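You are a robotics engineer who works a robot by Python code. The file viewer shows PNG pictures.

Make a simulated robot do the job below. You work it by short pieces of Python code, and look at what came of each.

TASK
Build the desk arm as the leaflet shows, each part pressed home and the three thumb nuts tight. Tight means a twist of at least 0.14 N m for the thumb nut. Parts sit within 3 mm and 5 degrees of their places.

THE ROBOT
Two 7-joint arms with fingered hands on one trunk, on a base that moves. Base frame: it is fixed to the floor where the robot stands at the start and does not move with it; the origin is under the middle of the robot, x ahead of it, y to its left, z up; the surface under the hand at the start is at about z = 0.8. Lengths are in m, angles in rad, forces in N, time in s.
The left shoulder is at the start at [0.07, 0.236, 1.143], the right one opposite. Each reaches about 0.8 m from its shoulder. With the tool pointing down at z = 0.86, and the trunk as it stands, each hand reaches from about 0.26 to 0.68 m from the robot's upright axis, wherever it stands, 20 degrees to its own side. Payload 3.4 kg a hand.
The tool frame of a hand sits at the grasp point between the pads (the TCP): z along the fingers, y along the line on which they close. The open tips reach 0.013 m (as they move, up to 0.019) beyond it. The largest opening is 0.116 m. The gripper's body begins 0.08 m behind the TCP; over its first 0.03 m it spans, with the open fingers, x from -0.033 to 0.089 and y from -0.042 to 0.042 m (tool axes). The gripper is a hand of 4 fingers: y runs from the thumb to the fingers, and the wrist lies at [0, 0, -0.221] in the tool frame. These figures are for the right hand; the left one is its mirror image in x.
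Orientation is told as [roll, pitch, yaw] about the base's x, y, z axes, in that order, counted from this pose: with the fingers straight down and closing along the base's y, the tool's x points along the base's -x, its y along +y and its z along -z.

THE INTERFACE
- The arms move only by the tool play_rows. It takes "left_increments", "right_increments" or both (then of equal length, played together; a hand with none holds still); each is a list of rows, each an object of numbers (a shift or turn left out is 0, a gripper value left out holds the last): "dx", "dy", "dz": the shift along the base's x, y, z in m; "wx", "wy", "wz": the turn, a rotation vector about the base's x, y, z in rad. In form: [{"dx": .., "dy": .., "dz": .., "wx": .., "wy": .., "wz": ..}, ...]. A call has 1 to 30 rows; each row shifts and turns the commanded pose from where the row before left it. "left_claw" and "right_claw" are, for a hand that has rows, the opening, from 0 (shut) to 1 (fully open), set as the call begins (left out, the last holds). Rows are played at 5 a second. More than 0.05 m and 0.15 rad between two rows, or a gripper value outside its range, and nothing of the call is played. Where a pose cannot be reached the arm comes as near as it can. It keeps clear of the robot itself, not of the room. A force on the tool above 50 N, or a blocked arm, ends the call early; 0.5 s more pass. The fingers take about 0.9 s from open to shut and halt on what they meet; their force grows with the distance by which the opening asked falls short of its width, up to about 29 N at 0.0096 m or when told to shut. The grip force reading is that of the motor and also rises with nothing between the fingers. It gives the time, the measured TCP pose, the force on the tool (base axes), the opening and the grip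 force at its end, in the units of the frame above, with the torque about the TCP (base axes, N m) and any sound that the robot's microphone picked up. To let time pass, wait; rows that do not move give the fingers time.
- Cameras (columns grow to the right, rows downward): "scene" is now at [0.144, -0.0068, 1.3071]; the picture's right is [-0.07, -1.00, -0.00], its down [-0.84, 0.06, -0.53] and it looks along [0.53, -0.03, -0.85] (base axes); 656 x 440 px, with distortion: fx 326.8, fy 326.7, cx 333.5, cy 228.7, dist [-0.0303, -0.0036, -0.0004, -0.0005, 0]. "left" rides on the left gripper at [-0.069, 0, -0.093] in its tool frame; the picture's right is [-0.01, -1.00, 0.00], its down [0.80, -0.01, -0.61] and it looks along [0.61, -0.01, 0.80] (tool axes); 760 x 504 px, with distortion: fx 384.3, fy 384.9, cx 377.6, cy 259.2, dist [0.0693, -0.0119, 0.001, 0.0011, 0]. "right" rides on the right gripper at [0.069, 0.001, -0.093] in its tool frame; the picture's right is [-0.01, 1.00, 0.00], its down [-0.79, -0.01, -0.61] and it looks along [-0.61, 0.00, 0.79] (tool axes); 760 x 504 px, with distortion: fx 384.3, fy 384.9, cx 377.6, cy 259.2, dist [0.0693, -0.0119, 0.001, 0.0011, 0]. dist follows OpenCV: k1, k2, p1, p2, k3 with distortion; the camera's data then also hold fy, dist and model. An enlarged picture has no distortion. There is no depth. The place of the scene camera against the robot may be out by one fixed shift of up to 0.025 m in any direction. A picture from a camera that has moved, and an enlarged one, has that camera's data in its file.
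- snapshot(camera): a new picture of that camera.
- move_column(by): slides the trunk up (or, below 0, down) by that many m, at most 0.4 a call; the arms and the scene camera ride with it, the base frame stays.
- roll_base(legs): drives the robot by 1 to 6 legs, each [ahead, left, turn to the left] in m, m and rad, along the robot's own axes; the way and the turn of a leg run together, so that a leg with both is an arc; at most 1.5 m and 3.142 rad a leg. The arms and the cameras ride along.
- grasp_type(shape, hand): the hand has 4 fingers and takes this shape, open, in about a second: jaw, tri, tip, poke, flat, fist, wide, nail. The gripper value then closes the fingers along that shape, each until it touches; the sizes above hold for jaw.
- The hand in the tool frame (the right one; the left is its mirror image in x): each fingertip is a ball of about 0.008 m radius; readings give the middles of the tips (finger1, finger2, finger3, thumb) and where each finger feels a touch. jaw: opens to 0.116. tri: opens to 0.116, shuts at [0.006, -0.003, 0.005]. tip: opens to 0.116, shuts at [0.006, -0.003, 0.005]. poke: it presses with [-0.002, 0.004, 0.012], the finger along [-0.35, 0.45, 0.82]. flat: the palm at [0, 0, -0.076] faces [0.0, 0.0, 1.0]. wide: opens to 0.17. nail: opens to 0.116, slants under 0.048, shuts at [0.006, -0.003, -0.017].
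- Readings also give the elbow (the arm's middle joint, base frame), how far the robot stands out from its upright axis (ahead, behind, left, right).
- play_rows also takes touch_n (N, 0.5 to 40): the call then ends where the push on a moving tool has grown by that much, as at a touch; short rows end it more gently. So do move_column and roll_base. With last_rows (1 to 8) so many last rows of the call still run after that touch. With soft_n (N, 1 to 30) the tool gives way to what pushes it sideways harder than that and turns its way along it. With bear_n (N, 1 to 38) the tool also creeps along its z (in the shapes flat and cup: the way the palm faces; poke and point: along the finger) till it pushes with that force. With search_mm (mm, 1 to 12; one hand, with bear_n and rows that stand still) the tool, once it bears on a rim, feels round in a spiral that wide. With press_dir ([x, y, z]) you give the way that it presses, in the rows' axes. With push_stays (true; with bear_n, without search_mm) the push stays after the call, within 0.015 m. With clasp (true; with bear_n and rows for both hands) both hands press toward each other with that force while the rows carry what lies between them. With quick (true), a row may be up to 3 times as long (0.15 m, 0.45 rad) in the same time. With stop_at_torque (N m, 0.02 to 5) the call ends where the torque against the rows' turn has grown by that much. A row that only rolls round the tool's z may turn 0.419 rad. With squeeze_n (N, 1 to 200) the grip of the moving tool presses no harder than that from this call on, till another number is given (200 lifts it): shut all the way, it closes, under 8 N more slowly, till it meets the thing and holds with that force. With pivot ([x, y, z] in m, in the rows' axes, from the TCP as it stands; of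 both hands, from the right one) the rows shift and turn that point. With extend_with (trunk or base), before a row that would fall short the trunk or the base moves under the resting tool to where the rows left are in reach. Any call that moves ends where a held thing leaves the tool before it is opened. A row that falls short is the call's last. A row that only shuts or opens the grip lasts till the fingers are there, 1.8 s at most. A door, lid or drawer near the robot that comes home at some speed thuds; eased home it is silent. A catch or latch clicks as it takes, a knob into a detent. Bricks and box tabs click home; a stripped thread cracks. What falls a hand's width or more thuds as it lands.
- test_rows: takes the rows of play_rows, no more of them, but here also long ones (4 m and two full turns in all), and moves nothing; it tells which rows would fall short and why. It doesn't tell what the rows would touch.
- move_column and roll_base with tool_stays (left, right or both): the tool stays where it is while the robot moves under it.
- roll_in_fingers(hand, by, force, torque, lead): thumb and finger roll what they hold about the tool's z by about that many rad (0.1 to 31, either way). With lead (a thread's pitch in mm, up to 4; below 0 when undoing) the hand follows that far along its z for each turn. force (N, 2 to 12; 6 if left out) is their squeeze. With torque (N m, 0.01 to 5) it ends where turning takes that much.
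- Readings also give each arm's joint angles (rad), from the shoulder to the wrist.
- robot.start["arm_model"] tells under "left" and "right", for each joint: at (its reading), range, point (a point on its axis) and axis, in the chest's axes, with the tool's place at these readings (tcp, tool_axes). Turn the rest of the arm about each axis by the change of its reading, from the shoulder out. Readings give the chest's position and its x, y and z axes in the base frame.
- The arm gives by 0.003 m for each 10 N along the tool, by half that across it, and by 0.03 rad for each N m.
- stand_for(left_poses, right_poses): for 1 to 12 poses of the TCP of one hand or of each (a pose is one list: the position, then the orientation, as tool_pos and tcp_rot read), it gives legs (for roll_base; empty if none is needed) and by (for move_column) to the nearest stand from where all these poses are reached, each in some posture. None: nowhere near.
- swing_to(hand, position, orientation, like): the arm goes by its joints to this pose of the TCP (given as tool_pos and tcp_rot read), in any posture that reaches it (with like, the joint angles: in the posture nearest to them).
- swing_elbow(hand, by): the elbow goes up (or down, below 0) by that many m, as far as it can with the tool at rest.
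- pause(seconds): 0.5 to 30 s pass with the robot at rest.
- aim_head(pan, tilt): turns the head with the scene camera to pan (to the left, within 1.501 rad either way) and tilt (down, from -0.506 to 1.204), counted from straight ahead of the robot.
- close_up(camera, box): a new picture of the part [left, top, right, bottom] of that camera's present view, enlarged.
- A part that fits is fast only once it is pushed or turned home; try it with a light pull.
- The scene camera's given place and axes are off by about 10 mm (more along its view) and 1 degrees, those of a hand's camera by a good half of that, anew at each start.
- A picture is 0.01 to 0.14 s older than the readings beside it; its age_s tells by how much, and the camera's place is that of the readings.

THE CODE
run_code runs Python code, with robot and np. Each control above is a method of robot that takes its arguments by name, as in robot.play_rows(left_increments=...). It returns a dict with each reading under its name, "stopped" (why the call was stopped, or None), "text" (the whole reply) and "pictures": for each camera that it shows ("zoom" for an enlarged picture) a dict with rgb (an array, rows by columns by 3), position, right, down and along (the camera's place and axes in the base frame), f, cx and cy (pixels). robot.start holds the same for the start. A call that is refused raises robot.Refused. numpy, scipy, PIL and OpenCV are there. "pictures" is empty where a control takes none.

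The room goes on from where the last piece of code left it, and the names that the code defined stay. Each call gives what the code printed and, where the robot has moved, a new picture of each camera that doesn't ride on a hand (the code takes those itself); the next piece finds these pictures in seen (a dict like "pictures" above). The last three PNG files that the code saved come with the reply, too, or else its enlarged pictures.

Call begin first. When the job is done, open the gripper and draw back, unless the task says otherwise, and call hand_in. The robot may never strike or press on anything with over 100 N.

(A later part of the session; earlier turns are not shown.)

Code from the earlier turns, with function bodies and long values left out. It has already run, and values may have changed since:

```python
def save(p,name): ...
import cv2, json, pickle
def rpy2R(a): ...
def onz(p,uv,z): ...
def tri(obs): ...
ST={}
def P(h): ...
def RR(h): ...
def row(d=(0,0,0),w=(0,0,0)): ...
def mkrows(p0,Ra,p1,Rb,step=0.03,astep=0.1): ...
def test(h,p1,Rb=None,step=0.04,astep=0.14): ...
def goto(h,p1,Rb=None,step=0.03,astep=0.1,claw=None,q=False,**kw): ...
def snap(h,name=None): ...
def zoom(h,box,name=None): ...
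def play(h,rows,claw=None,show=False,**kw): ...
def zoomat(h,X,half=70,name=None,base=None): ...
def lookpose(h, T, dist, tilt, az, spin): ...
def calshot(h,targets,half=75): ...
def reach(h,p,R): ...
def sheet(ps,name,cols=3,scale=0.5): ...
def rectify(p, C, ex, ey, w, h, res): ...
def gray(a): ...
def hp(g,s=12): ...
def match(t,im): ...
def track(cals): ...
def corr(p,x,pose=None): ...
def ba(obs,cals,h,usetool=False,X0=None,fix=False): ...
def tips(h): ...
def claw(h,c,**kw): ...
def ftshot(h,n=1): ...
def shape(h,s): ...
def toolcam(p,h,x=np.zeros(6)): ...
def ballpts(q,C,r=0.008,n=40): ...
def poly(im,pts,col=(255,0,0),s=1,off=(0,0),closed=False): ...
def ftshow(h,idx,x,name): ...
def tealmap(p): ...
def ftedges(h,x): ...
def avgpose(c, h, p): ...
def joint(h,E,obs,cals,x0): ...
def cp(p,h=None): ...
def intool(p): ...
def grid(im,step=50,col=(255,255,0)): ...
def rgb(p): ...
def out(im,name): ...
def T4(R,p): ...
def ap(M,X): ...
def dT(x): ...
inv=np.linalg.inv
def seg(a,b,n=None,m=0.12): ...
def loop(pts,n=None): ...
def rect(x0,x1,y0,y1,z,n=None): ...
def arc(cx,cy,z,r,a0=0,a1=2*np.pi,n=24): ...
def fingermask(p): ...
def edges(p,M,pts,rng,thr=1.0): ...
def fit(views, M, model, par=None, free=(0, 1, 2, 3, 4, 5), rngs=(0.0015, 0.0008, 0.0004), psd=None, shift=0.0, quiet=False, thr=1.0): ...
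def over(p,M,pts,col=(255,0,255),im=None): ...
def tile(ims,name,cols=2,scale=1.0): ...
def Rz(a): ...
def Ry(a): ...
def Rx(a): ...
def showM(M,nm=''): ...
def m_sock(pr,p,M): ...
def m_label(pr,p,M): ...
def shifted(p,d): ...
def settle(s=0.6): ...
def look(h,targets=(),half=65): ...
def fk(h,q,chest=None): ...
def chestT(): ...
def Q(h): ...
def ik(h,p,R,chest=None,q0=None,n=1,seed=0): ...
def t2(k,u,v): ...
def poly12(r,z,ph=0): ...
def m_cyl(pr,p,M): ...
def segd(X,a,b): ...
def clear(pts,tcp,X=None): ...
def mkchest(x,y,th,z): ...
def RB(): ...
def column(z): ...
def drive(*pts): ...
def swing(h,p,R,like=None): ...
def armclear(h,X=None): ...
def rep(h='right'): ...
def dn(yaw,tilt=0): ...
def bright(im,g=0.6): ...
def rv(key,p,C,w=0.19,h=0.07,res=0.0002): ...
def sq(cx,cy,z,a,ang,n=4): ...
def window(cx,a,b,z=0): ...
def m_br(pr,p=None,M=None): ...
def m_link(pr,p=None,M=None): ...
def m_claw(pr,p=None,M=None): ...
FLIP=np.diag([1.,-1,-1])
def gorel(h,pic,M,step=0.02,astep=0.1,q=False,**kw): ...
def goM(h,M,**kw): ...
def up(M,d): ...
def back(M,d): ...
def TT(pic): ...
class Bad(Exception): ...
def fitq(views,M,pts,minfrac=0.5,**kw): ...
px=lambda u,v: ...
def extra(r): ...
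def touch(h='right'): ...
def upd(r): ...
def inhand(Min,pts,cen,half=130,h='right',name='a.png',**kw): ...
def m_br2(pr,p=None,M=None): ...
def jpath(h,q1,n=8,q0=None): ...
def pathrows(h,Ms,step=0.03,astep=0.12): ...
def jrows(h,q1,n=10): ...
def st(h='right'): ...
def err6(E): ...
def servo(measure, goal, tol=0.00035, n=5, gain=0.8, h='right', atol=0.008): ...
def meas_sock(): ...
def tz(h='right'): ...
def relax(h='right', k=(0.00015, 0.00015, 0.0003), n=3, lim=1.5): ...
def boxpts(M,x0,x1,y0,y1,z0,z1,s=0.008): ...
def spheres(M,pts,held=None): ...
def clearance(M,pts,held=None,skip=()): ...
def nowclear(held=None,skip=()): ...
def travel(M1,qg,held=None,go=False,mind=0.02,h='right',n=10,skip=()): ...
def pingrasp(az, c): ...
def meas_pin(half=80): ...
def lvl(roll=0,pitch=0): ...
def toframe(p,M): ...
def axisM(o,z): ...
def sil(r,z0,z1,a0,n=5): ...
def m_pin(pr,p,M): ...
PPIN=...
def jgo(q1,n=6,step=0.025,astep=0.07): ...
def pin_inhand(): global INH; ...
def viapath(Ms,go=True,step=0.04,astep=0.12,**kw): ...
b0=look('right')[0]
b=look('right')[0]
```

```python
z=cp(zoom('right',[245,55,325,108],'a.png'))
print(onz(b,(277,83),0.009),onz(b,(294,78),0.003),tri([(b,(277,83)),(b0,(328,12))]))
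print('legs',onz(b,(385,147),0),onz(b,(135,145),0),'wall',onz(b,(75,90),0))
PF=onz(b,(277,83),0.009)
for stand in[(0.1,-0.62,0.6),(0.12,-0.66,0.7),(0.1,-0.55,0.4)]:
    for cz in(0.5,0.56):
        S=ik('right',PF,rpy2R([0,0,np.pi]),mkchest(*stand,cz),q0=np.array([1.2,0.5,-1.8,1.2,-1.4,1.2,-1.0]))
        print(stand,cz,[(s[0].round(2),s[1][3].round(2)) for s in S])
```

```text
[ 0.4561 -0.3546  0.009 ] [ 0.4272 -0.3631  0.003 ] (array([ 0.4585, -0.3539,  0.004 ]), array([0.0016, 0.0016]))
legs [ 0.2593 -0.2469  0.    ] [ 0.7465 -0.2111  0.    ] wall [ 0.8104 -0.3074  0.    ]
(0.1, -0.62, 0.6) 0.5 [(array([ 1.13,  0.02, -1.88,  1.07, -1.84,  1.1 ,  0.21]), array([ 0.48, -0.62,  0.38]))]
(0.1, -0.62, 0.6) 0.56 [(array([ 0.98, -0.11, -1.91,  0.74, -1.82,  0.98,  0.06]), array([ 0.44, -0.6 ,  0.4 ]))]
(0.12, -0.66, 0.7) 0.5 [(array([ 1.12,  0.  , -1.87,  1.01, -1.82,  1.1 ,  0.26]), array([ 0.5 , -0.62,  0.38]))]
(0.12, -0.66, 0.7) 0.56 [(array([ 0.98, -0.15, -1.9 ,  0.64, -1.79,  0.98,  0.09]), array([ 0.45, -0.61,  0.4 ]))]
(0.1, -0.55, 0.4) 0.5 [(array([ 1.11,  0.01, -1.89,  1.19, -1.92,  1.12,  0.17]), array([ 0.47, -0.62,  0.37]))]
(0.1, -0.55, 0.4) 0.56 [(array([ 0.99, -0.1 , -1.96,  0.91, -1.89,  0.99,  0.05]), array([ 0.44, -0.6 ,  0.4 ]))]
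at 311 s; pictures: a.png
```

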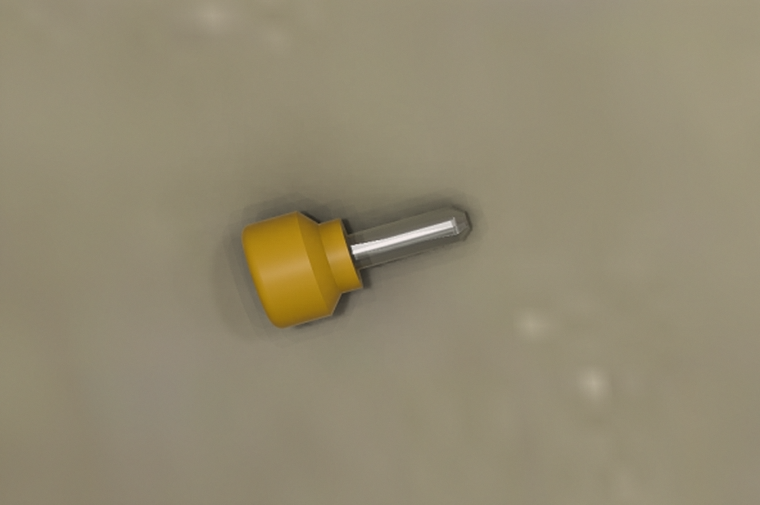

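```python
def B2W(p): 
    c=RB();return Rz(c[2])@np.array([p[0],p[1],0])+[c[0],c[1],p[2]]
viapath([T4(rpy2R([0,0,np.pi/2+0.08]),[0.28,-0.5,1.0])])
for tgt in([0.12,0.52,1.08],[0.05,0.55,1.05],[0.15,0.5,1.0]):
    print(tgt,test('left',B2W(tgt),rpy2R([0,0,0.9]))['text'][:200])
upd(robot.aim_head(pan=-1.45,tilt=0.75))
```

```text
right t 314.0 pos [ 0.2772 -0.4971  1.0015] rpy [-0.001  0.006  1.65 ] F [ 0.1  0.5 -0.5] M [0.0, 0.01, 0.04] w 0.1158 gf 0.0 
   q [ 0.218  2.346 -0.675  1.646 -0.803  1.243 -0.41 ] clear {}
[0.12, 0.52, 1.08] left hand would fall short: row 1, 2, 3, 4, 5, 6, 7, 8 (row 1: joint 1, 6 at its end (1 is at the shoulder); short by 0.034 m and 0.07 rad; another posture of the arm reaches the last pose; with exten
[0.05, 0.55, 1.05] left hand would fall short: row 1, 2, 3, 4, 5, 6, 7, 8, 9, 10 (row 1: joint 1, 6 at its end (1 is at the shoulder); short by 0.034 m and 0.052 rad; another posture of the arm reaches the last pose; wi
[0.15, 0.5, 1.0] left hand would fall short: row 1, 2, 3, 4, 5, 6, 7, 8 (row 1: joint 1, 6 at its end (1 is at the shoulder); short by 0.032 m and 0.07 rad; another posture of the arm reaches the last pose; with exten
at 316 s; pictures: scene
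```

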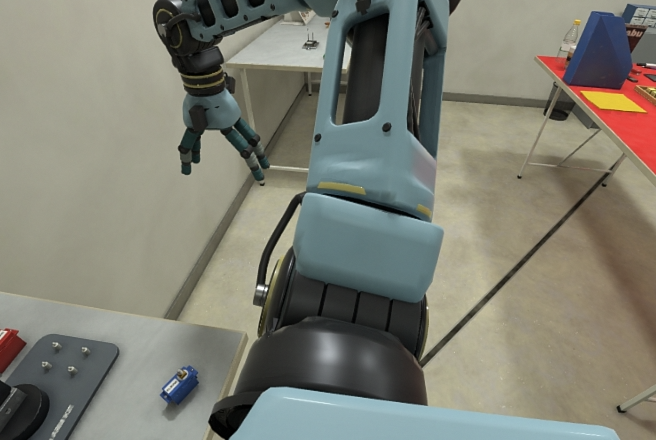

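```python
drive((-0.2,0.05,0.083),(-0.17,-0.7,0.083));st('left');print(Q('left'),ST['left_elbow'])
cz=ST['chest position'][2]
for tgt,a in(([0.12,0.52,cz-0.3],[0,0,0.9]),([0.1,0.6,cz-0.25],[0.3,0,0.9]),([0.2,0.55,cz-0.3],[0,0,0.6])):
    print(tgt,test('left',B2W(tgt),rpy2R(a))['text'][:200])
```

```text
base [-0.1626 -0.694   0.102 ] None 
left t 320.9 pos [ 0.1218 -0.3391  1.137 ] rpy [0.006 0.042 0.381] F [ 1.1 -0.3  0.3] M [-0.02, 0.0, 0.0] w 0.116 gf 0.1 
[ 2.958  1.253 -2.288  2.007 -0.927  2.007 -0.541] [-0.1034, -0.1958, 1.222]
[0.12, 0.52, 0.8203] left hand would fall short: row 1, 2, 3, 4, 5, 6, 7, 8, 9, 10, 11 (row 1: joint 1, 6 at its end (1 is at the shoulder); short by 0.033 m and 0.035 rad; another posture of the arm reaches the last pose
[0.1, 0.6, 0.8703000000000001] left hand would fall short: row 1, 2, 3, 4, 5, 6, 7, 8, 9, 10, 11, 12 (row 1: joint 1, 6 at its end (1 is at the shoulder); short by 0.033 m and 0.035 rad; another posture of the arm reaches the last 
[0.2, 0.55, 0.8203] left hand would fall short: row 1, 2, 3, 4, 5, 6, 7, 8, 9, 10, 11 (row 1: joint 1, 6 at its end (1 is at the shoulder); short by 0.029 m and 0.017 rad; another posture of the arm reaches the last pose
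at 321 s; pictures: scene
```

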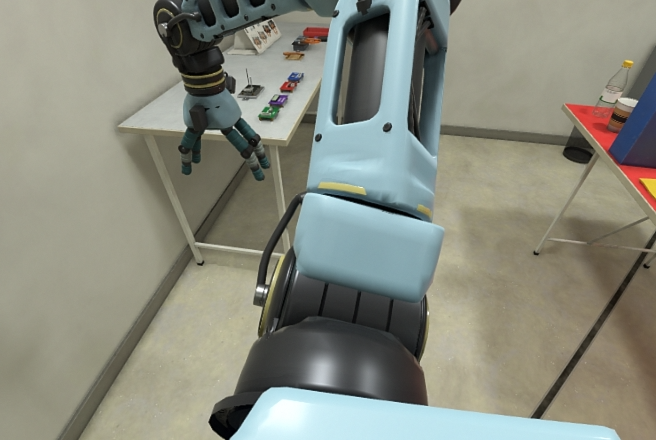

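```python
tp=B2W([0.08,0.60,cz-0.15]);tR=rpy2R([0,0,1.2])
S=[s for s in ik('left',tp,tR,n=12)]
for q,pts,m in S: print(q.round(2),pts[3].round(2),round(m,2))
try: swing('left',tp,tR,max(S,key=lambda s:s[2])[0])
except robot.Refused as e: print(e)
```

```text
[ 1.84  2.54 -1.36  1.97 -1.65  1.99 -1.07] [-0.34 -0.29  1.07] 0.01
[ 1.68  2.57 -1.35  1.97 -1.55  1.87 -1.07] [-0.35 -0.3   1.1 ] 0.0
[ 1.76  2.55 -1.35  1.97  1.55 -1.93  2.07] [-0.34 -0.29  1.09] 0.02
[ 1.68  2.57 -1.35  1.97 -1.55  1.87 -1.07] [-0.35 -0.3   1.1 ] 0.0
[ 1.71  0.47  1.35  1.97 -1.75 -1.66  0.2 ] [ 0.09 -0.28  1.16] 0.35
[ 1.42  0.53  1.34  1.97 -1.57 -1.9   0.18] [ 0.08 -0.26  1.09] 0.1
[ 1.64  0.48  1.35  1.97 -1.7  -1.72  0.2 ] [ 0.09 -0.27  1.14] 0.29
[ 2.73  0.32  1.51  1.97  0.54  0.94 -2.45] [-0.03 -0.32  1.35] 0.24
it found no way there; nothing moved
at 321 s; pictures: scene
```

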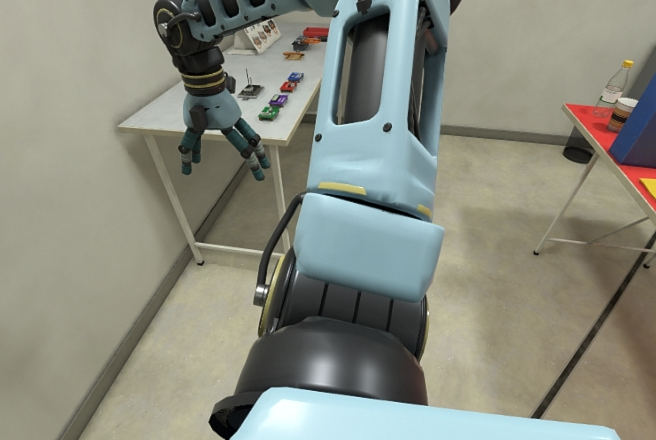

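```python
play('left',[row((0.045,-0.015,-0.01)),row((0.02,0,-0.03))]);st('left');print(Q('left'))
tp=B2W([0.24,0.74,cz-0.14]);tR=Rx(0.5)@rpy2R([0,0,1.0])
t=test('left',tp,tR)['text'];print(t[:300])
if t.startswith('every'): goto('left',tp,tR);print(Q('left'),ST['left_elbow'])
```

```text
left t 322.1 pos [ 0.185  -0.3559  1.0982] rpy [0.008 0.041 0.38 ] F [ 0.1 -0.5 -0.5] M [-0.02, -0.01, 0.02] w 0.116 gf 0.0 
[ 2.616  1.136 -2.143  1.915 -1.03   1.843 -0.564]
left hand would fall short: row 3, 4, 5, 6, 7, 8, 9, 10, 11, 12 (row 3: joint 1, 6 at its end (1 is at the shoulder); short by 0.011 m and 0.017 rad; another posture of the arm reaches the last pose; with extend_with the robot looks for a place from which the rows are in reach)
left fingertips at th
at 322 s; pictures: scene
```

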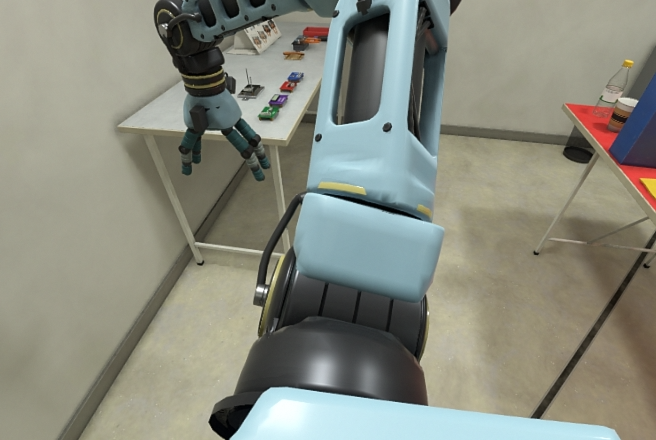

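```python
drive((-0.12,-0.74,0.6))
for q1 in([2.0,1.3,-1.8,1.1,-1.2,1.0,-0.6],[1.6,1.45,-1.5,1.0,-1.3,0.8,-0.6]):
    jpath('left',np.array(q1),3);rows=jrows('left',np.array(q1),8);print(len(rows),robot.test_rows(left_increments=rows[:30])['text'][:200])
```

```text
base [-0.1179 -0.7407  0.595 ] None 
   0.00 [ 0.024 -0.276  1.098] z [-0.03 -0.03 -1.  ] x [-0.64 -0.77  0.04] wrist [ 0.03 -0.27  1.32] elbow [-0.26 -0.26  1.23]
   0.33 [ 0.096 -0.2    1.1  ] z [ 0.33 -0.11 -0.94] x [-0.42 -0.91 -0.04] wrist [ 0.02 -0.17  1.31] elbow [-0.26 -0.25  1.21]
   0.67 [ 0.121 -0.079  1.096] z [ 0.6   0.01 -0.8 ] x [-0.08 -0.99 -0.08] wrist [-0.01 -0.08  1.27] elbow [-0.26 -0.24  1.18]
   1.00 [0.077 0.062 1.078] z [ 0.69  0.3  -0.65] x [ 0.31 -0.94 -0.1 ] wrist [-0.08 -0.01  1.22] elbow [-0.26 -0.24  1.16]
16 every row is in reach
left fingertips at the last pose, as now bent (base frame): [[0.03, 0.073, 1.028], [0.042, 0.038, 1.024], [0.128, 0.055, 1.123], [0.116, 0.091, 1.127]]
   0.00 [ 0.024 -0.276  1.098] z [-0.03 -0.03 -1.  ] x [-0.64 -0.77  0.04] wrist [ 0.03 -0.27  1.32] elbow [-0.26 -0.26  1.23]
   0.33 [ 0.104 -0.178  1.085] z [ 0.4  -0.12 -0.91] x [-0.35 -0.93 -0.03] wrist [ 0.01 -0.15  1.29] elbow [-0.26 -0.24  1.19]
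   0.67 [ 0.094 -0.016  1.055] z [ 0.66  0.11 -0.74] x [ 0.11 -0.99 -0.06] wrist [-0.05 -0.04  1.22] elbow [-0.27 -0.24  1.15]
   1.00 [-0.041  0.148  1.013] z [ 0.57  0.54 -0.62] x [ 0.59 -0.79 -0.15] wrist [-0.17  0.03  1.15] elbow [-0.29 -0.25  1.13]
16 every row is in reach
left fingertips at the last pose, as now bent (base frame): [[-0.089, 0.149, 0.963], [-0.066, 0.119, 0.957], [0.009, 0.156, 1.059], [-0.014, 0.186, 1.065]]
at 324 s; pictures: scene
```

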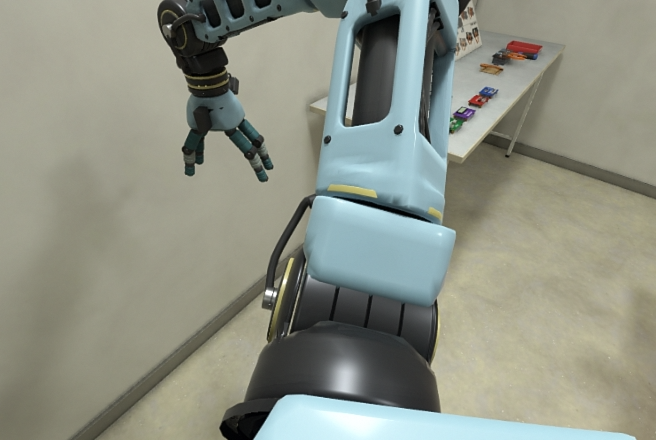

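```python
q1=np.array([1.6,1.65,-1.5,0.6,-1.3,0.6,-0.6]);jpath('left',q1,3)
M,pts=fk('left',q1,mkchest(0.13,-0.63,0.6,0.5));print('final',M[:3,3],pts[[1,3,5]])
rows=jrows('left',q1,8);t=robot.test_rows(left_increments=rows[:30])['text'];print(len(rows),t[:100])
if t.startswith('every') and len(rows)<=30: play('left',rows);st('left');print(Q('left'),ST['left_elbow'])
st();rep()
upd(robot.aim_head(pan=0.2,tilt=1.0))
```

```text
0.00 [ 0.024 -0.276  1.098] z [-0.03 -0.03 -1.  ] x [-0.64 -0.77  0.04] wrist [ 0.03 -0.27  1.32] elbow [-0.26 -0.26  1.23]
   0.33 [ 0.091 -0.117  1.096] z [ 0.53 -0.08 -0.84] x [-0.17 -0.99 -0.01] wrist [-0.03 -0.1   1.28] elbow [-0.27 -0.25  1.18]
   0.67 [-0.035  0.11   1.056] z [ 0.66  0.4  -0.64] x [ 0.52 -0.85 -0.  ] wrist [-0.18  0.02  1.2 ] elbow [-0.3  -0.25  1.14]
   1.00 [-0.366  0.22   1.031] z [ 0.13  0.87 -0.48] x [ 0.96 -0.24 -0.17] wrist [-0.4   0.03  1.14] elbow [-0.34 -0.27  1.12]
final [-0.1162  0.3259  0.4095] [[ 0.0583 -0.3965  0.5001]
 [-0.0912 -0.1658  0.5022]
 [-0.1444  0.134   0.5164]]
25 every row is in reach
left fingertips at the last pose, as now bent (base frame): [[-0.403, 0.201, 0
left t 329.8 pos [-0.3686  0.2233  1.0309] rel.level [ 0.5288 -1.3561  1.1318] F [-0.1  0.2  0. ] M [-0.02, 0.0, -0.01] w 0.116 gf 0.1 
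[ 2.068  1.609 -1.883  0.503 -1.311  0.641 -0.686] [-0.3324, -0.2661, 1.1205]
right t 329.8 pos [ 0.4674 -1.045   1.0018] rpy [-0.003  0.008  2.163] F [ 0.8  0.3 -0.1] M [0.0, 0.01, -0.01] w 0.1158 gf 0.0 
   q [ 0.218  2.346 -0.677  1.646 -0.805  1.241 -0.41 ] elbow [0.174, -1.0755, 1.2998] clear [0.993 1.072 1.056]
at 332 s; pictures: scene
```

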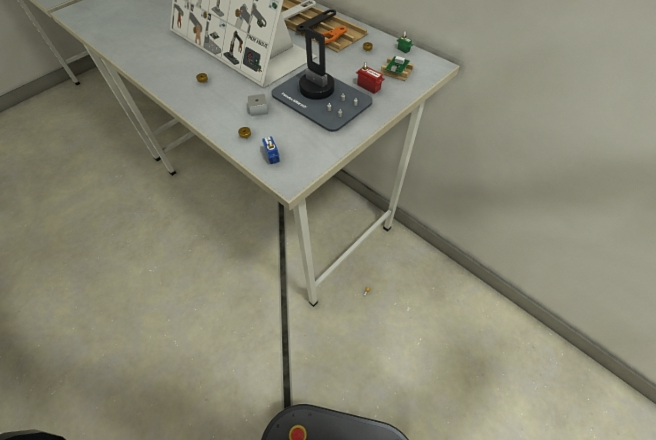

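```python
tp=B2W([0.42,-0.2,cz-0.25]);tR=rpy2R([0,0,np.pi+0.28])
q1=ik('right',tp,tR,q0=np.array([1.5,0.8,-1.9,1.8,-1.5,1.3,-0.4]))[0][0];print(tp,q1);jpath('right',q1,4)
try: swing('right',tp,tR,q1)
except robot.Refused as e: print(e)
```

```text
[ 0.3421 -0.6709  0.8703] [ 1.6844  0.9835 -1.7968  2.0253 -1.5699  1.425  -0.2215]
   0.00 [ 0.465 -1.045  1.003] z [ 0.01 -0.01 -1.  ] x [ 0.56 -0.83  0.01] wrist [ 0.46 -1.04  1.22] elbow [ 0.17 -1.08  1.3 ]
   0.25 [ 0.422 -1.001  0.896] z [-0.15  0.2  -0.97] x [ 0.61 -0.75 -0.25] wrist [ 0.46 -1.04  1.11] elbow [ 0.18 -1.13  1.21]
   0.50 [ 0.391 -0.879  0.838] z [-0.29  0.25 -0.92] x [ 0.78 -0.5  -0.38] wrist [ 0.45 -0.93  1.04] elbow [ 0.23 -1.12  1.13]
   0.75 [ 0.361 -0.754  0.839] z [-0.27  0.15 -0.95] x [ 0.95 -0.13 -0.29] wrist [ 0.42 -0.79  1.05] elbow [ 0.29 -1.06  1.1 ]
   1.00 [ 0.342 -0.671  0.87 ] z [ 0. -0. -1.] x [0.96 0.28 0.  ] wrist [ 0.34 -0.67  1.09] elbow [ 0.33 -0.97  1.14]

right t 334.5 pos [ 0.3407 -0.6695  0.8708] rpy [ 0.004  0.001 -2.863] F [ 0.1 -0.1  0.1] M [0.01, 0.02, -0.02] w 0.1158 gf 0.1 
[ 1.618  0.993 -1.726  2.042 -1.606  1.456 -0.206] [0.3319, -0.974, 1.1303]
at 335 s; pictures: scene
```

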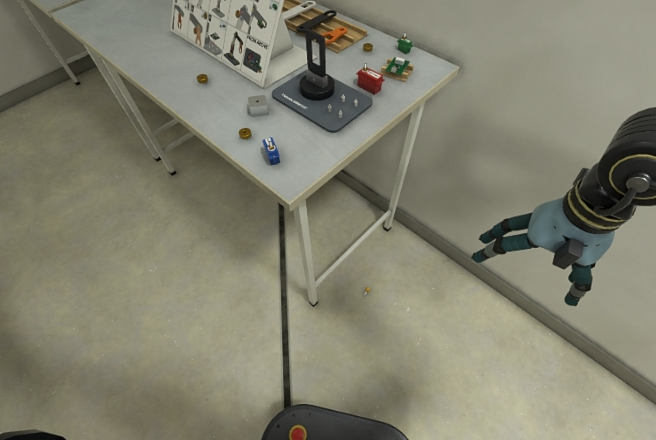

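```python
drive((0.125,-0.64,0.6));st();st('left')
column(0.9)
upd(robot.aim_head(pan=0.9,tilt=0.6));s1=snap('scene','a.png')
```

```text
base [ 0.1229 -0.6374  0.595 ] None 
right t 336.6 pos [ 0.5815 -0.5665  0.8733] rpy [ 0.004  0.002 -2.861] F [ 0.5 -0.5 -0.8] M [0.01, 0.0, 0.03] w 0.1158 gf 0.1 
left t 336.6 pos [-0.1331  0.3245  1.0314] rel.level [ 0.5358 -1.358   1.1276] F [ 1.  -0.4  0. ] M [0.02, -0.02, 0.01] w 0.116 gf 0.0 
column [0.1238, -0.6341, 0.9033] None
at 341 s; pictures: scene, a.png
```

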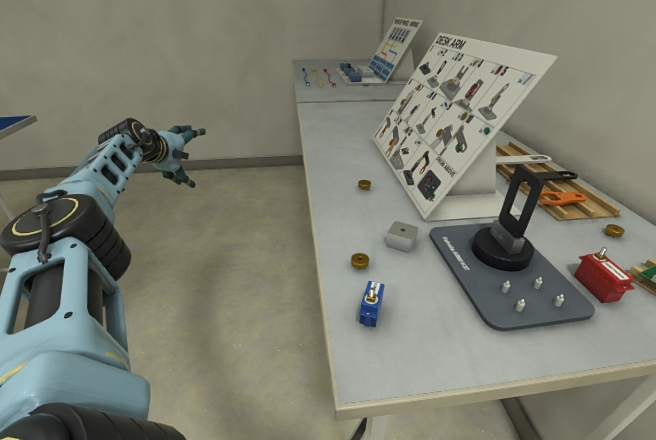

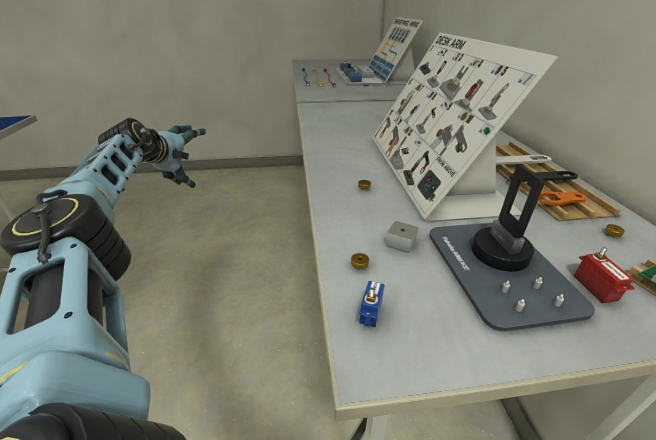

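```python
upd(robot.aim_head(pan=0.1,tilt=1.05))
column(0.70);column(0.505);st()
Rf=rpy2R([0,0,np.pi+0.28])
viapath([T4(Rf,[0.50,-0.40,0.18]),T4(Rf,[0.485,-0.36,0.10])])
claw('right',0.3)
b,zs=look('right',[PF+[-0.01,0,0]],65);tile([rgb(b),rgb(zs[0])],'a.png')
```

```text
column [0.1231, -0.6349, 0.6994] None 
column [0.1244, -0.6338, 0.5044] None 
right t 349.0 pos [ 0.5857 -0.5672  0.2477] rpy [ 0.004  0.001 -2.861] F [-0.6 -0.8 -0.3] M [-0.02, 0.0, 0.01] w 0.1158 gf 0.1 
right t 351.2 pos [ 0.4823 -0.3638  0.0999] rpy [ 0.003  0.    -2.859] F [-0.3 -0.1  0.4] M [0.02, 0.0, 0.0] w 0.1158 gf 0.1 
   q [ 1.318  0.115 -1.82   1.307 -1.754  1.241  0.   ] clear {}
at 354 s; pictures: scene, a.png
```

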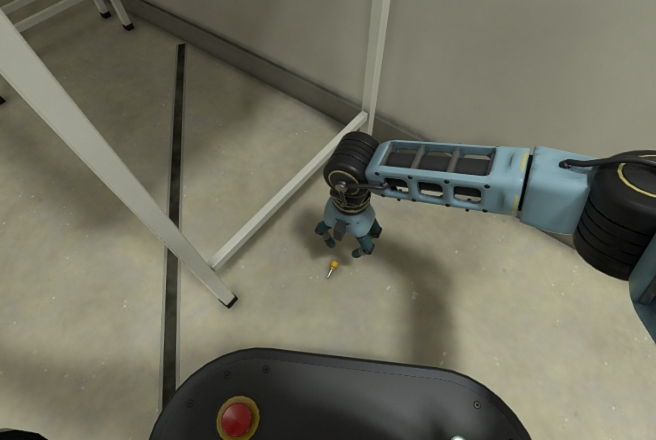

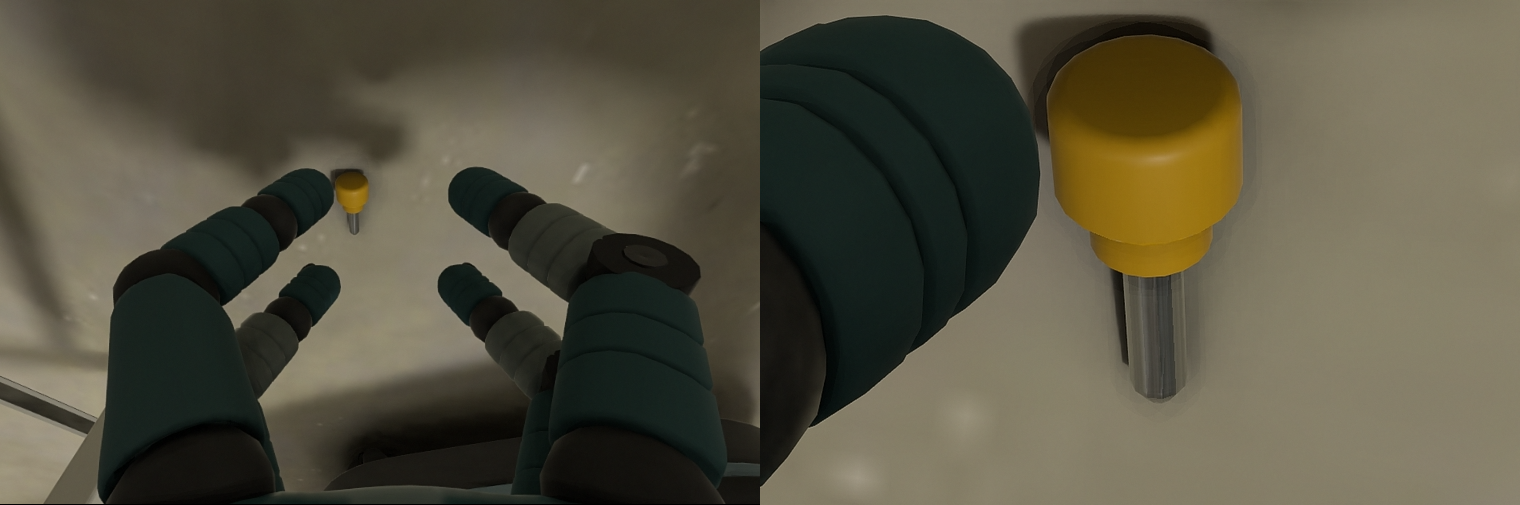

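```python
def axisM2(o,z):
    z=np.array(z,float)/np.linalg.norm(z);y=np.cross(z,[0,0,1.]);y/=np.linalg.norm(y);return T4(np.array([np.cross(y,z),y,z]).T,o)
A=onz(zs[0],(1158-760,392),0.002);B=onz(zs[0],(1145-760,85),0.0105);print(A,B,np.linalg.norm(A-B))
def m_pin2(pr,p,M):
    rc,zc,rs,zt=PPIN;r=0.00885;v=ap(inv(M),p['position']);a0=np.arctan2(v[1],v[0])
    return np.vstack([arc(0,0,-0.001,r,a0+np.pi/2+0.3,a0+1.5*np.pi-0.3,12),arc(0,0,-zc,rc,a0-1.1,a0+1.1,10),sil(rs,-zc-0.005,-zt+0.004,a0,10),arc(0,0,-zt,0.0017,a0-0.7,a0+0.7,3),arc(0,0,-0.0108,r,a0-1.1,a0+1.1,8),sil(r,-0.002,-0.010,a0,5)])
MPF=fitq([zs[0]],axisM2(B,B-A),m_pin2,free=(0,1,2,3,4),psd=[0.001,0.003,0.003,0.1,0.03,1],rngs=(0.0015,0.0008,0.0004));print(MPF[:3,3],MPF[:3,2],np.degrees(np.arcsin(MPF[2,2])),ap(MPF,[0,0,-0.0395]))
out(bright(over(zs[0],MPF,m_pin2(0,zs[0],MPF))),'a.png')
```

```text
[ 0.4261 -0.3607  0.002 ] [ 0.4637 -0.351   0.0105] 0.03971902273688533
fit n 63 of 63 med mm 0.038 d [ 0.0017 -0.      0.0009  0.0007  0.0327] par mm []
   good 63 of 63
[ 0.4642 -0.3509  0.0123] [0.9382 0.2436 0.2458] 14.228041700391966 [ 0.4271 -0.3605  0.0026]
at 354 s; pictures: a.png
```

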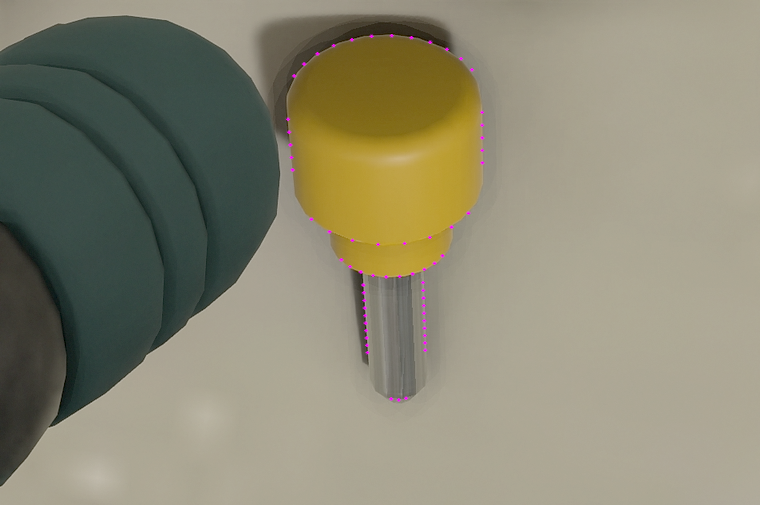

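```python
def meas_pf(half=80):
    global MPF
    b,zs=look('right',[ap(MPF,[0,0,-0.015])],half)
    M=fitq(zs,MPF,m_pin2,free=(0,1,2,3),psd=[0.0007,0.003,0.003,0.1,0.03,1],rngs=(0.002,0.001,0.0004),quiet=True);meas_pf.z=zs[0];return b,M
az=np.arctan2(MPF[1,2],MPF[0,2]);c=ap(MPF,[0,0,-0.0052]);Rg=Rz(az)@FLIP@Ry(0.02)
print(Rg[:,0],c)
Mg=T4(Rg,c-Rg@[-0.019,0,0.005]);Gp=inv(MPF)@Mg;INH=inv(Gp)
gorel('right',b,up(Mg,0.03),step=0.015);rep()
b,M=meas_pf();print(M[:3,3]);gorel('right',b,up(M@Gp,0.01),step=0.008,touch_n=3)
goal=inv(MPF)@up(MPF,0.004)
b,M=servo(meas_pf,goal,tol=0.0005,n=3,atol=0.03);print(M[:3,3]);st()
r=play('right',[row((0,0,-0.001))]*10,touch_n=2);st();touch()
b,M=meas_pf();print('head centre in tool',ap(inv(TT(b))@M,[0,0,-0.0052]),tips('right'))
out(bright(over(meas_pf.z,M,m_pin2(0,meas_pf.z,M))),'a.png')
```

```text
[0.9677 0.2512 0.02  ] [ 0.4593 -0.3521  0.0111]
right t 355.7 pos [ 0.478  -0.3436  0.0461] rpy [-0.001  0.017 -2.887] F [ 0.6 -0.4 -0.6] M [0.0, 0.02, -0.03] w 0.0345 gf 0.1 
   q [ 1.204 -0.023 -1.857  1.059 -1.792  1.155 -0.044] elbow [0.504, -0.6216, 0.3986] clear [0.756 0.645 0.645]
   good 61 of 63
[ 0.4632 -0.3504  0.0116]
right t 357.6 pos [ 0.4782 -0.3457  0.0282] rpy [-0.002  0.024 -2.88 ] F [-1.2 -0.1 -0.2] M [0.01, 0.0, 0.03] w 0.0345 gf 0.0 
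   good 57 of 63
   err mm/deg [ 6.64 -0.11  2.13 -0.07  0.2   0.21] F [-0.2 -0.6  0.8]
   good 56 of 63
   err mm/deg [ 0.35 -0.03 -0.22  0.04  0.1   0.07] F [-0.1  0.4 -0.4]
[ 0.4634 -0.351   0.0115]
right t 359.7 pos [ 0.4771 -0.3468  0.0206] rpy [-0.001  0.022 -2.88 ] F [-0.1  0.4 -0.4] M [0.01, 0.0, -0.01] w 0.0345 gf 0.0 
  > stopped in row 9 (right hand): the force on the tool changed by as much as was asked; the commanded pose now lies on the row's line, as far along as the tool got
right t 362.0 pos [ 0.4776 -0.3459  0.0148] rpy [-0.001  0.022 -2.88 ] F [ 0.4 -0.2 -0.8] M [-0.03, 0.01, -0.05] w 0.0351 gf 0.1 STOP stopped in row 9 (right hand): the force on the tool changed by as much as was asked; the commanded pose now lies on the row's line, as far along as the tool got
   touch None
   good 53 of 63
head centre in tool [-0.0192  0.0013  0.0037] [[ 0.0193  0.0248  0.0049]
 [-0.0182  0.026   0.0049]
 [-0.0195 -0.0245  0.0054]
 [ 0.0195 -0.0255  0.0055]]
at 363 s; pictures: scene, a.png
```

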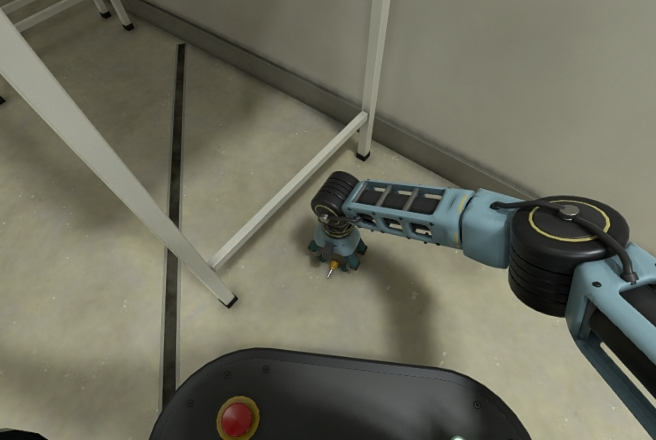

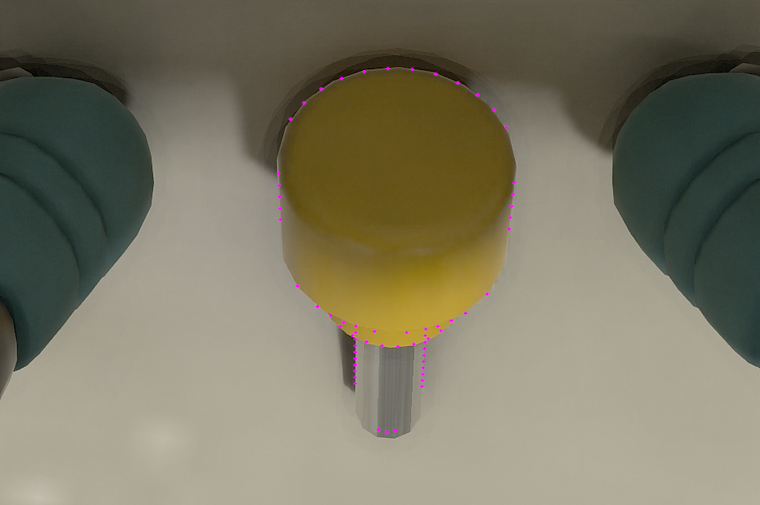

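```python
play('right',[row(RR('right')@[0,0.001,0])])
claw('right',0.0,squeeze_n=10);settle();st();touch();print(tips('right'))
PB=[300,230,480,380]
p0=intool(zoom('right',PB))
play('right',[row((0,0,0.003))]*8);settle(1.5);st();touch()
p1=intool(zoom('right',PB));tile([bright(rgb(p0)),bright(rgb(p1))],'a.png')
```

```text
right t 365.8 pos [ 0.477  -0.3464  0.0144] rpy [ 0.004  0.02  -2.877] F [ 0.  -1.5  1.1] M [-0.04, 0.01, 0.02] w 0.0048 gf 9.6 
   touch [None, [-0.0191, 0.0102, 0.0057], [-0.0187, -0.0073, 0.0038], None]
[[ 0.0191  0.006   0.0042]
 [-0.0192  0.015   0.0041]
 [-0.019  -0.0142  0.0041]
 [ 0.0189 -0.0055  0.0038]]
right t 369.3 pos [ 0.478  -0.3463  0.0376] rpy [ 0.002  0.021 -2.879] F [ 0.6 -0.4 -0.3] M [0.01, -0.01, 0.02] w 0.0043 gf 10.2 
   touch [None, [-0.019, 0.009, 0.0039], [-0.0186, -0.008, 0.004], None]
at 369 s; pictures: scene, a.png
```

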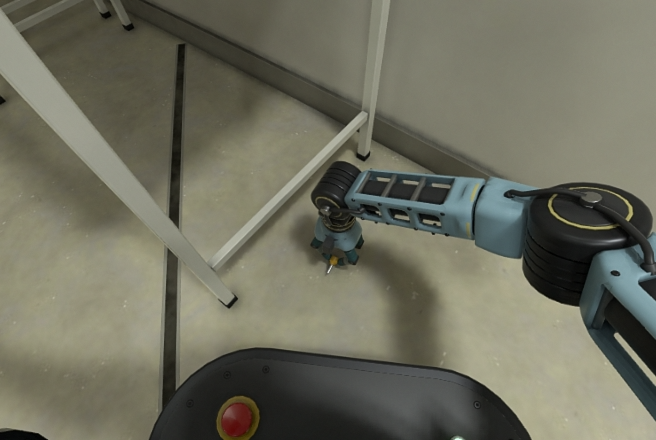

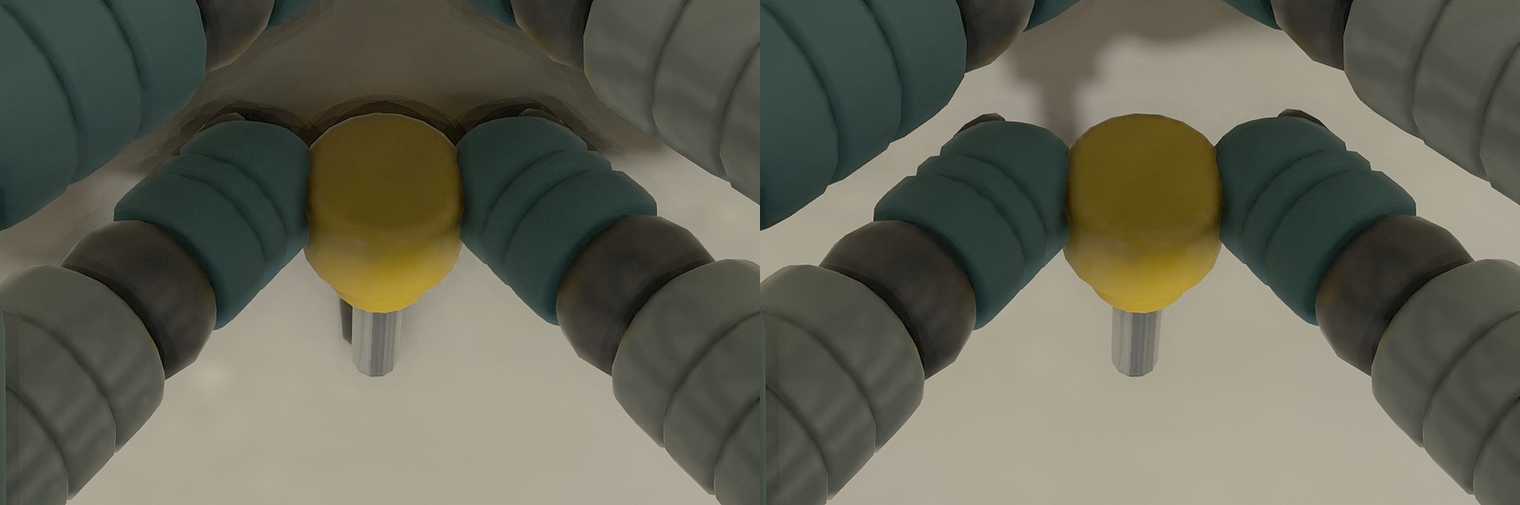

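```python
def pin_inhand(tag='',show=None):
    global INH
    p=intool(zoom('right',PB))
    M=fitq([p],INH,m_pin2,free=(0,1,2,3,4),psd=[0.001,0.001,0.001,0.03,0.01,1],rngs=(0.001,0.0005,0.0003),thr=0.5,quiet=True)
    print('   pin',tag,'centre',ap(M,[0,0,-0.0052]),'dir',-M[:3,2],'tip',ap(M,[0,0,-PPIN[3]]));INH=M
    if show: out(bright(over(p,M,m_pin2(0,p,M))),show)
a=np.radians(11.5);INH=T4(INH[:3,:3],INH[:3,3]);zz=np.array([np.cos(a),0.02,-np.sin(a)]);INH=axisM2(np.array([-0.019,0.0007,0.0042])+0.0052*zz,zz)
pin_inhand('0')
settle(15);touch();pin_inhand('15 s','a.png')
```

```text
good 54 of 61
   pin 0 centre [-0.0194  0.0003  0.0038] dir [-0.9794 -0.0142  0.2014] tip [-0.0531 -0.0002  0.0107]
   touch [None, [-0.0193, 0.0093, 0.0046], [-0.019, -0.0084, 0.0038], None]
   good 55 of 62
   pin 15 s centre [-0.0194  0.0003  0.0038] dir [-0.9794 -0.0146  0.2012] tip [-0.0531 -0.0002  0.0107]
at 384 s; pictures: scene, a.png
```

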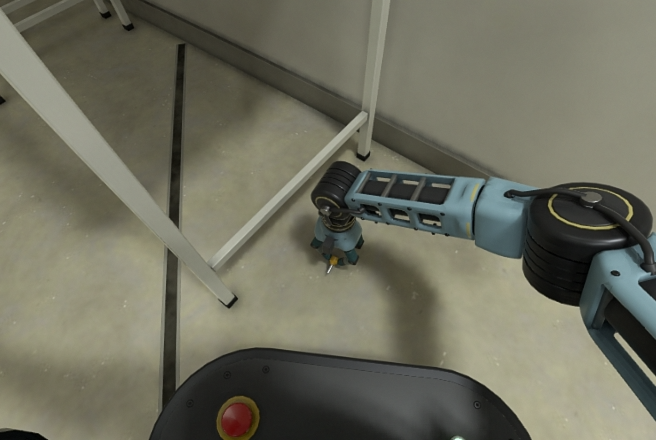

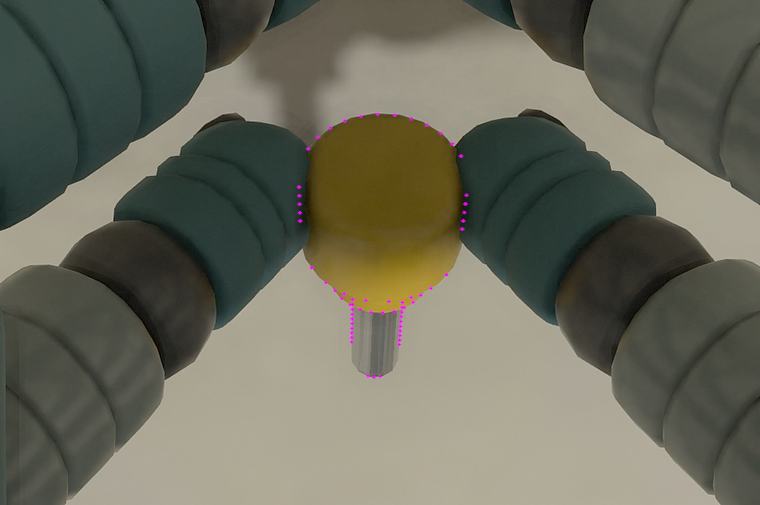

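```python
def held(tag=''):
    t=ST.get('right_touch')
    if not t or sum(x is not None for x in t)<2: raise Bad('lost '+tag)
viapath([T4(RR('right'),[0.49,-0.38,0.12]),T4(RR('right'),[0.56,-0.56,0.25])],step=0.02);held();pin_inhand()
goto('right',P('right'),Rz(-1.2)@RR('right'),astep=0.07);rep();held();pin_inhand()
column(0.85);held();column(1.24);held();pin_inhand('','a.png');st();st('left')
```

```text
right t 388.2 pos [ 0.5592 -0.561   0.2501] rpy [-0.001  0.021 -2.877] F [-0.5  0.3 -0.7] M [-0.01, 0.03, 0.0] w 0.0051 gf 10.0 
   q [ 1.618  0.969 -1.717  2.121 -1.627  1.461 -0.082] clear {}
   good 53 of 56
   pin  centre [-0.0198  0.0003  0.0041] dir [-0.9795 -0.0121  0.2012] tip [-0.0535 -0.0001  0.011 ]
right t 392.2 pos [ 0.559  -0.5609  0.2503] rpy [0.006 0.022 2.206] F [ 0.4 -0.3  0.3] M [0.03, 0.04, -0.04] w 0.0051 gf 9.6 
   q [ 1.623  0.948 -1.724  2.096 -1.607  1.478  1.112] elbow [0.5812, -0.86, 0.5066] clear [0.85  0.677 0.677]
   good 52 of 57
   pin  centre [-0.0195  0.0003  0.0038] dir [-0.9791 -0.0126  0.2029] tip [-0.0532 -0.0001  0.0108]
column [0.1243, -0.634, 0.8471] None 
column [0.124, -0.6326, 1.2393] None 
   good 49 of 54
   pin  centre [-0.0198  0.0004  0.004 ] dir [-0.9792 -0.0123  0.2027] tip [-0.0534 -0.0001  0.011 ]
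right t 402.4 pos [ 0.5577 -0.5591  0.991 ] rpy [0.003 0.021 2.207] F [ 0.6  0.7 -0.6] M [0.02, -0.02, -0.01] w 0.0051 gf 10.2 
left t 402.4 pos [-0.1295  0.3268  1.1477] rel.level [ 0.5326 -1.3574  1.1294] F [-0.5 -0.1  0.5] M [0.03, -0.01, 0.01] w 0.116 gf 0.0
at 402 s; pictures: scene, a.png
```

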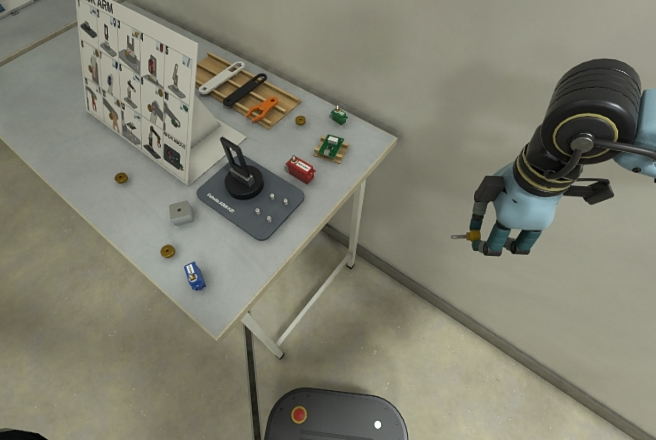

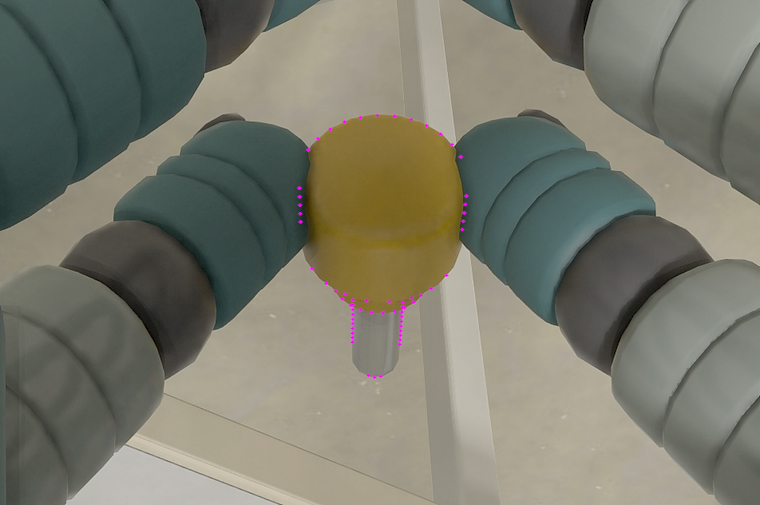

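```python
b=cp(snap('right'));HS=zoomat('scene',ap(TT(b)@INH,[0,0,-0.02]),40);HT=toframe(HS,TT(b))
out(grid(cv2.resize(over(HT,INH,m_pin2(0,HT,INH)),None,fx=1.5,fy=1.5,interpolation=cv2.INTER_CUBIC)),'a.png')
drive((-0.14,-0.76,0.6));held()
q1=np.array([1.9,1.1,-1.8,1.7,-1.3,1.5,-0.6]);jpath('left',q1,3)
rows=jrows('left',q1,8);t=robot.test_rows(left_increments=rows[:30])['text'];print(len(rows),t[:200])
if t.startswith('every'):
    for i in range(0,len(rows),30): play('left',rows[i:i+30])
    st('left');print(Q('left'),ST['left_elbow'])
held()
```

```text
base [-0.136  -0.7538  0.601 ] None 
   0.00 [-0.395  0.202  1.149] z [ 0.13  0.87 -0.48] x [ 0.96 -0.24 -0.16] wrist [-0.42  0.01  1.26] elbow [-0.35 -0.29  1.24]
   0.33 [-0.1    0.138  1.15 ] z [ 0.52  0.54 -0.66] x [ 0.6  -0.78 -0.16] wrist [-0.22  0.02  1.3 ] elbow [-0.31 -0.27  1.26]
   0.67 [ 0.076 -0.046  1.121] z [ 0.5   0.1  -0.86] x [ 0.   -0.99 -0.11] wrist [-0.03 -0.07  1.31] elbow [-0.27 -0.25  1.27]
   1.00 [ 0.103 -0.243  1.081] z [ 0.12 -0.12 -0.99] x [-0.55 -0.83  0.03] wrist [ 0.08 -0.22  1.3 ] elbow [-0.23 -0.25  1.28]
21 every row is in reach
left fingertips at the last pose, as now bent (base frame): [[0.06, -0.194, 1.066], [0.039, -0.226, 1.067], [0.148, -0.297, 1.089], [0.169, -0.265, 1.088]]
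left t 410.4 pos [ 0.1054 -0.2427  1.0833] rpy [-0.163  0.029  0.983] F [-0.2 -0.1  0. ] M [-0.01, -0.02, -0.06] w 0.116 gf 0.1 
[ 1.95   1.101 -1.852  1.703 -1.281  1.489 -0.607] [-0.2272, -0.2545, 1.2861]
at 410 s; pictures: scene, a.png
```

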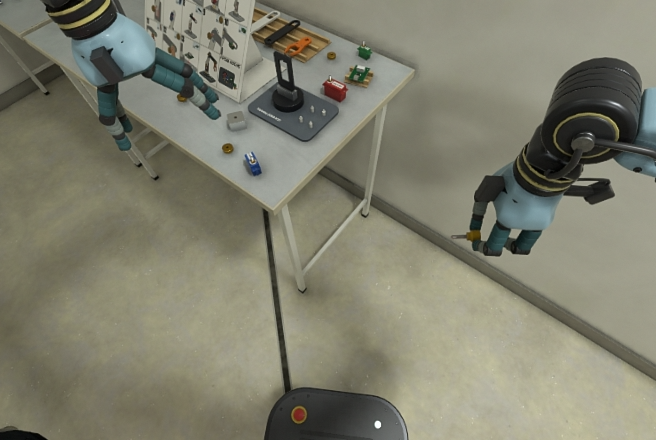

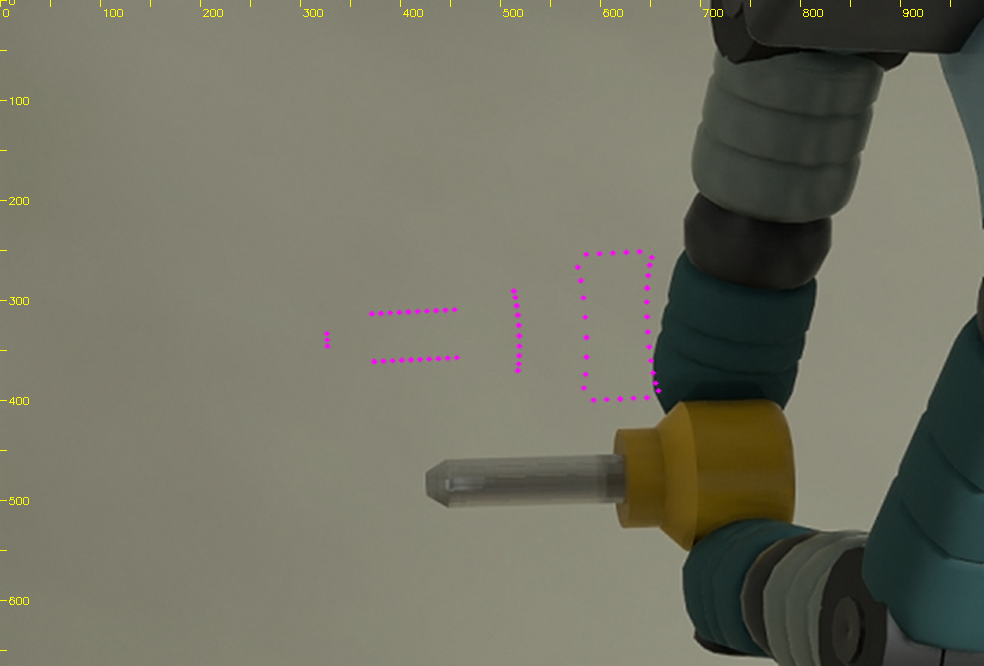

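```python
tp=B2W([0.42,0.33,1.19]);tR=rpy2R([0,0.0,0.9]);t=test('left',tp,tR)['text'];print(t[:100])
if t.startswith('every'): goto('left',tp,tR);print(Q('left'))
drive((-0.15,-0.74,0.083));held()
drive((-0.16,0.08,0.083));held()
drive((-0.06,0.088,0.083));held();st();st('left');rep()
upd(robot.aim_head(pan=-0.35,tilt=0.9));pin_inhand('','a.png')
```

```text
every row is in reach
left fingertips at the last pose, as now bent (base frame): [[-0.018, -0.191, 
left t 412.0 pos [ 0.0215 -0.245   1.1882] rpy [-0.001 -0.001  0.904] F [-0.8  0.2  0.5] M [0.0, -0.04, -0.01] w 0.116 gf 0.0 
[ 2.168  1.211 -1.726  1.822 -1.262  1.902 -0.621]
base [-0.1472 -0.7428  0.094 ] None 
base [-0.157   0.0727  0.067 ] None 
base [-0.064   0.0825  0.078 ] None 
right t 421.1 pos [ 0.3539 -0.0638  0.9928] rpy [0.002 0.022 1.692] F [-0.2 -0.3  0.2] M [0.01, -0.01, -0.02] w 0.005 gf 10.4 
left t 421.1 pos [0.3282 0.4503 1.19  ] rpy [-0.003 -0.002  0.387] F [ 0.4  0.5 -0.2] M [-0.01, 0.01, 0.0] w 0.116 gf 0.1 
   q [ 1.649  0.948 -1.738  2.103 -1.592  1.478  1.117] elbow [0.2261, -0.3373, 1.2498] clear [0.487 0.232 0.125]
   good 48 of 51
   pin  centre [-0.0199  0.0003  0.0042] dir [-0.979  -0.0113  0.2037] tip [-0.0535 -0.0001  0.0112]
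at 422 s; pictures: scene, a.png
```

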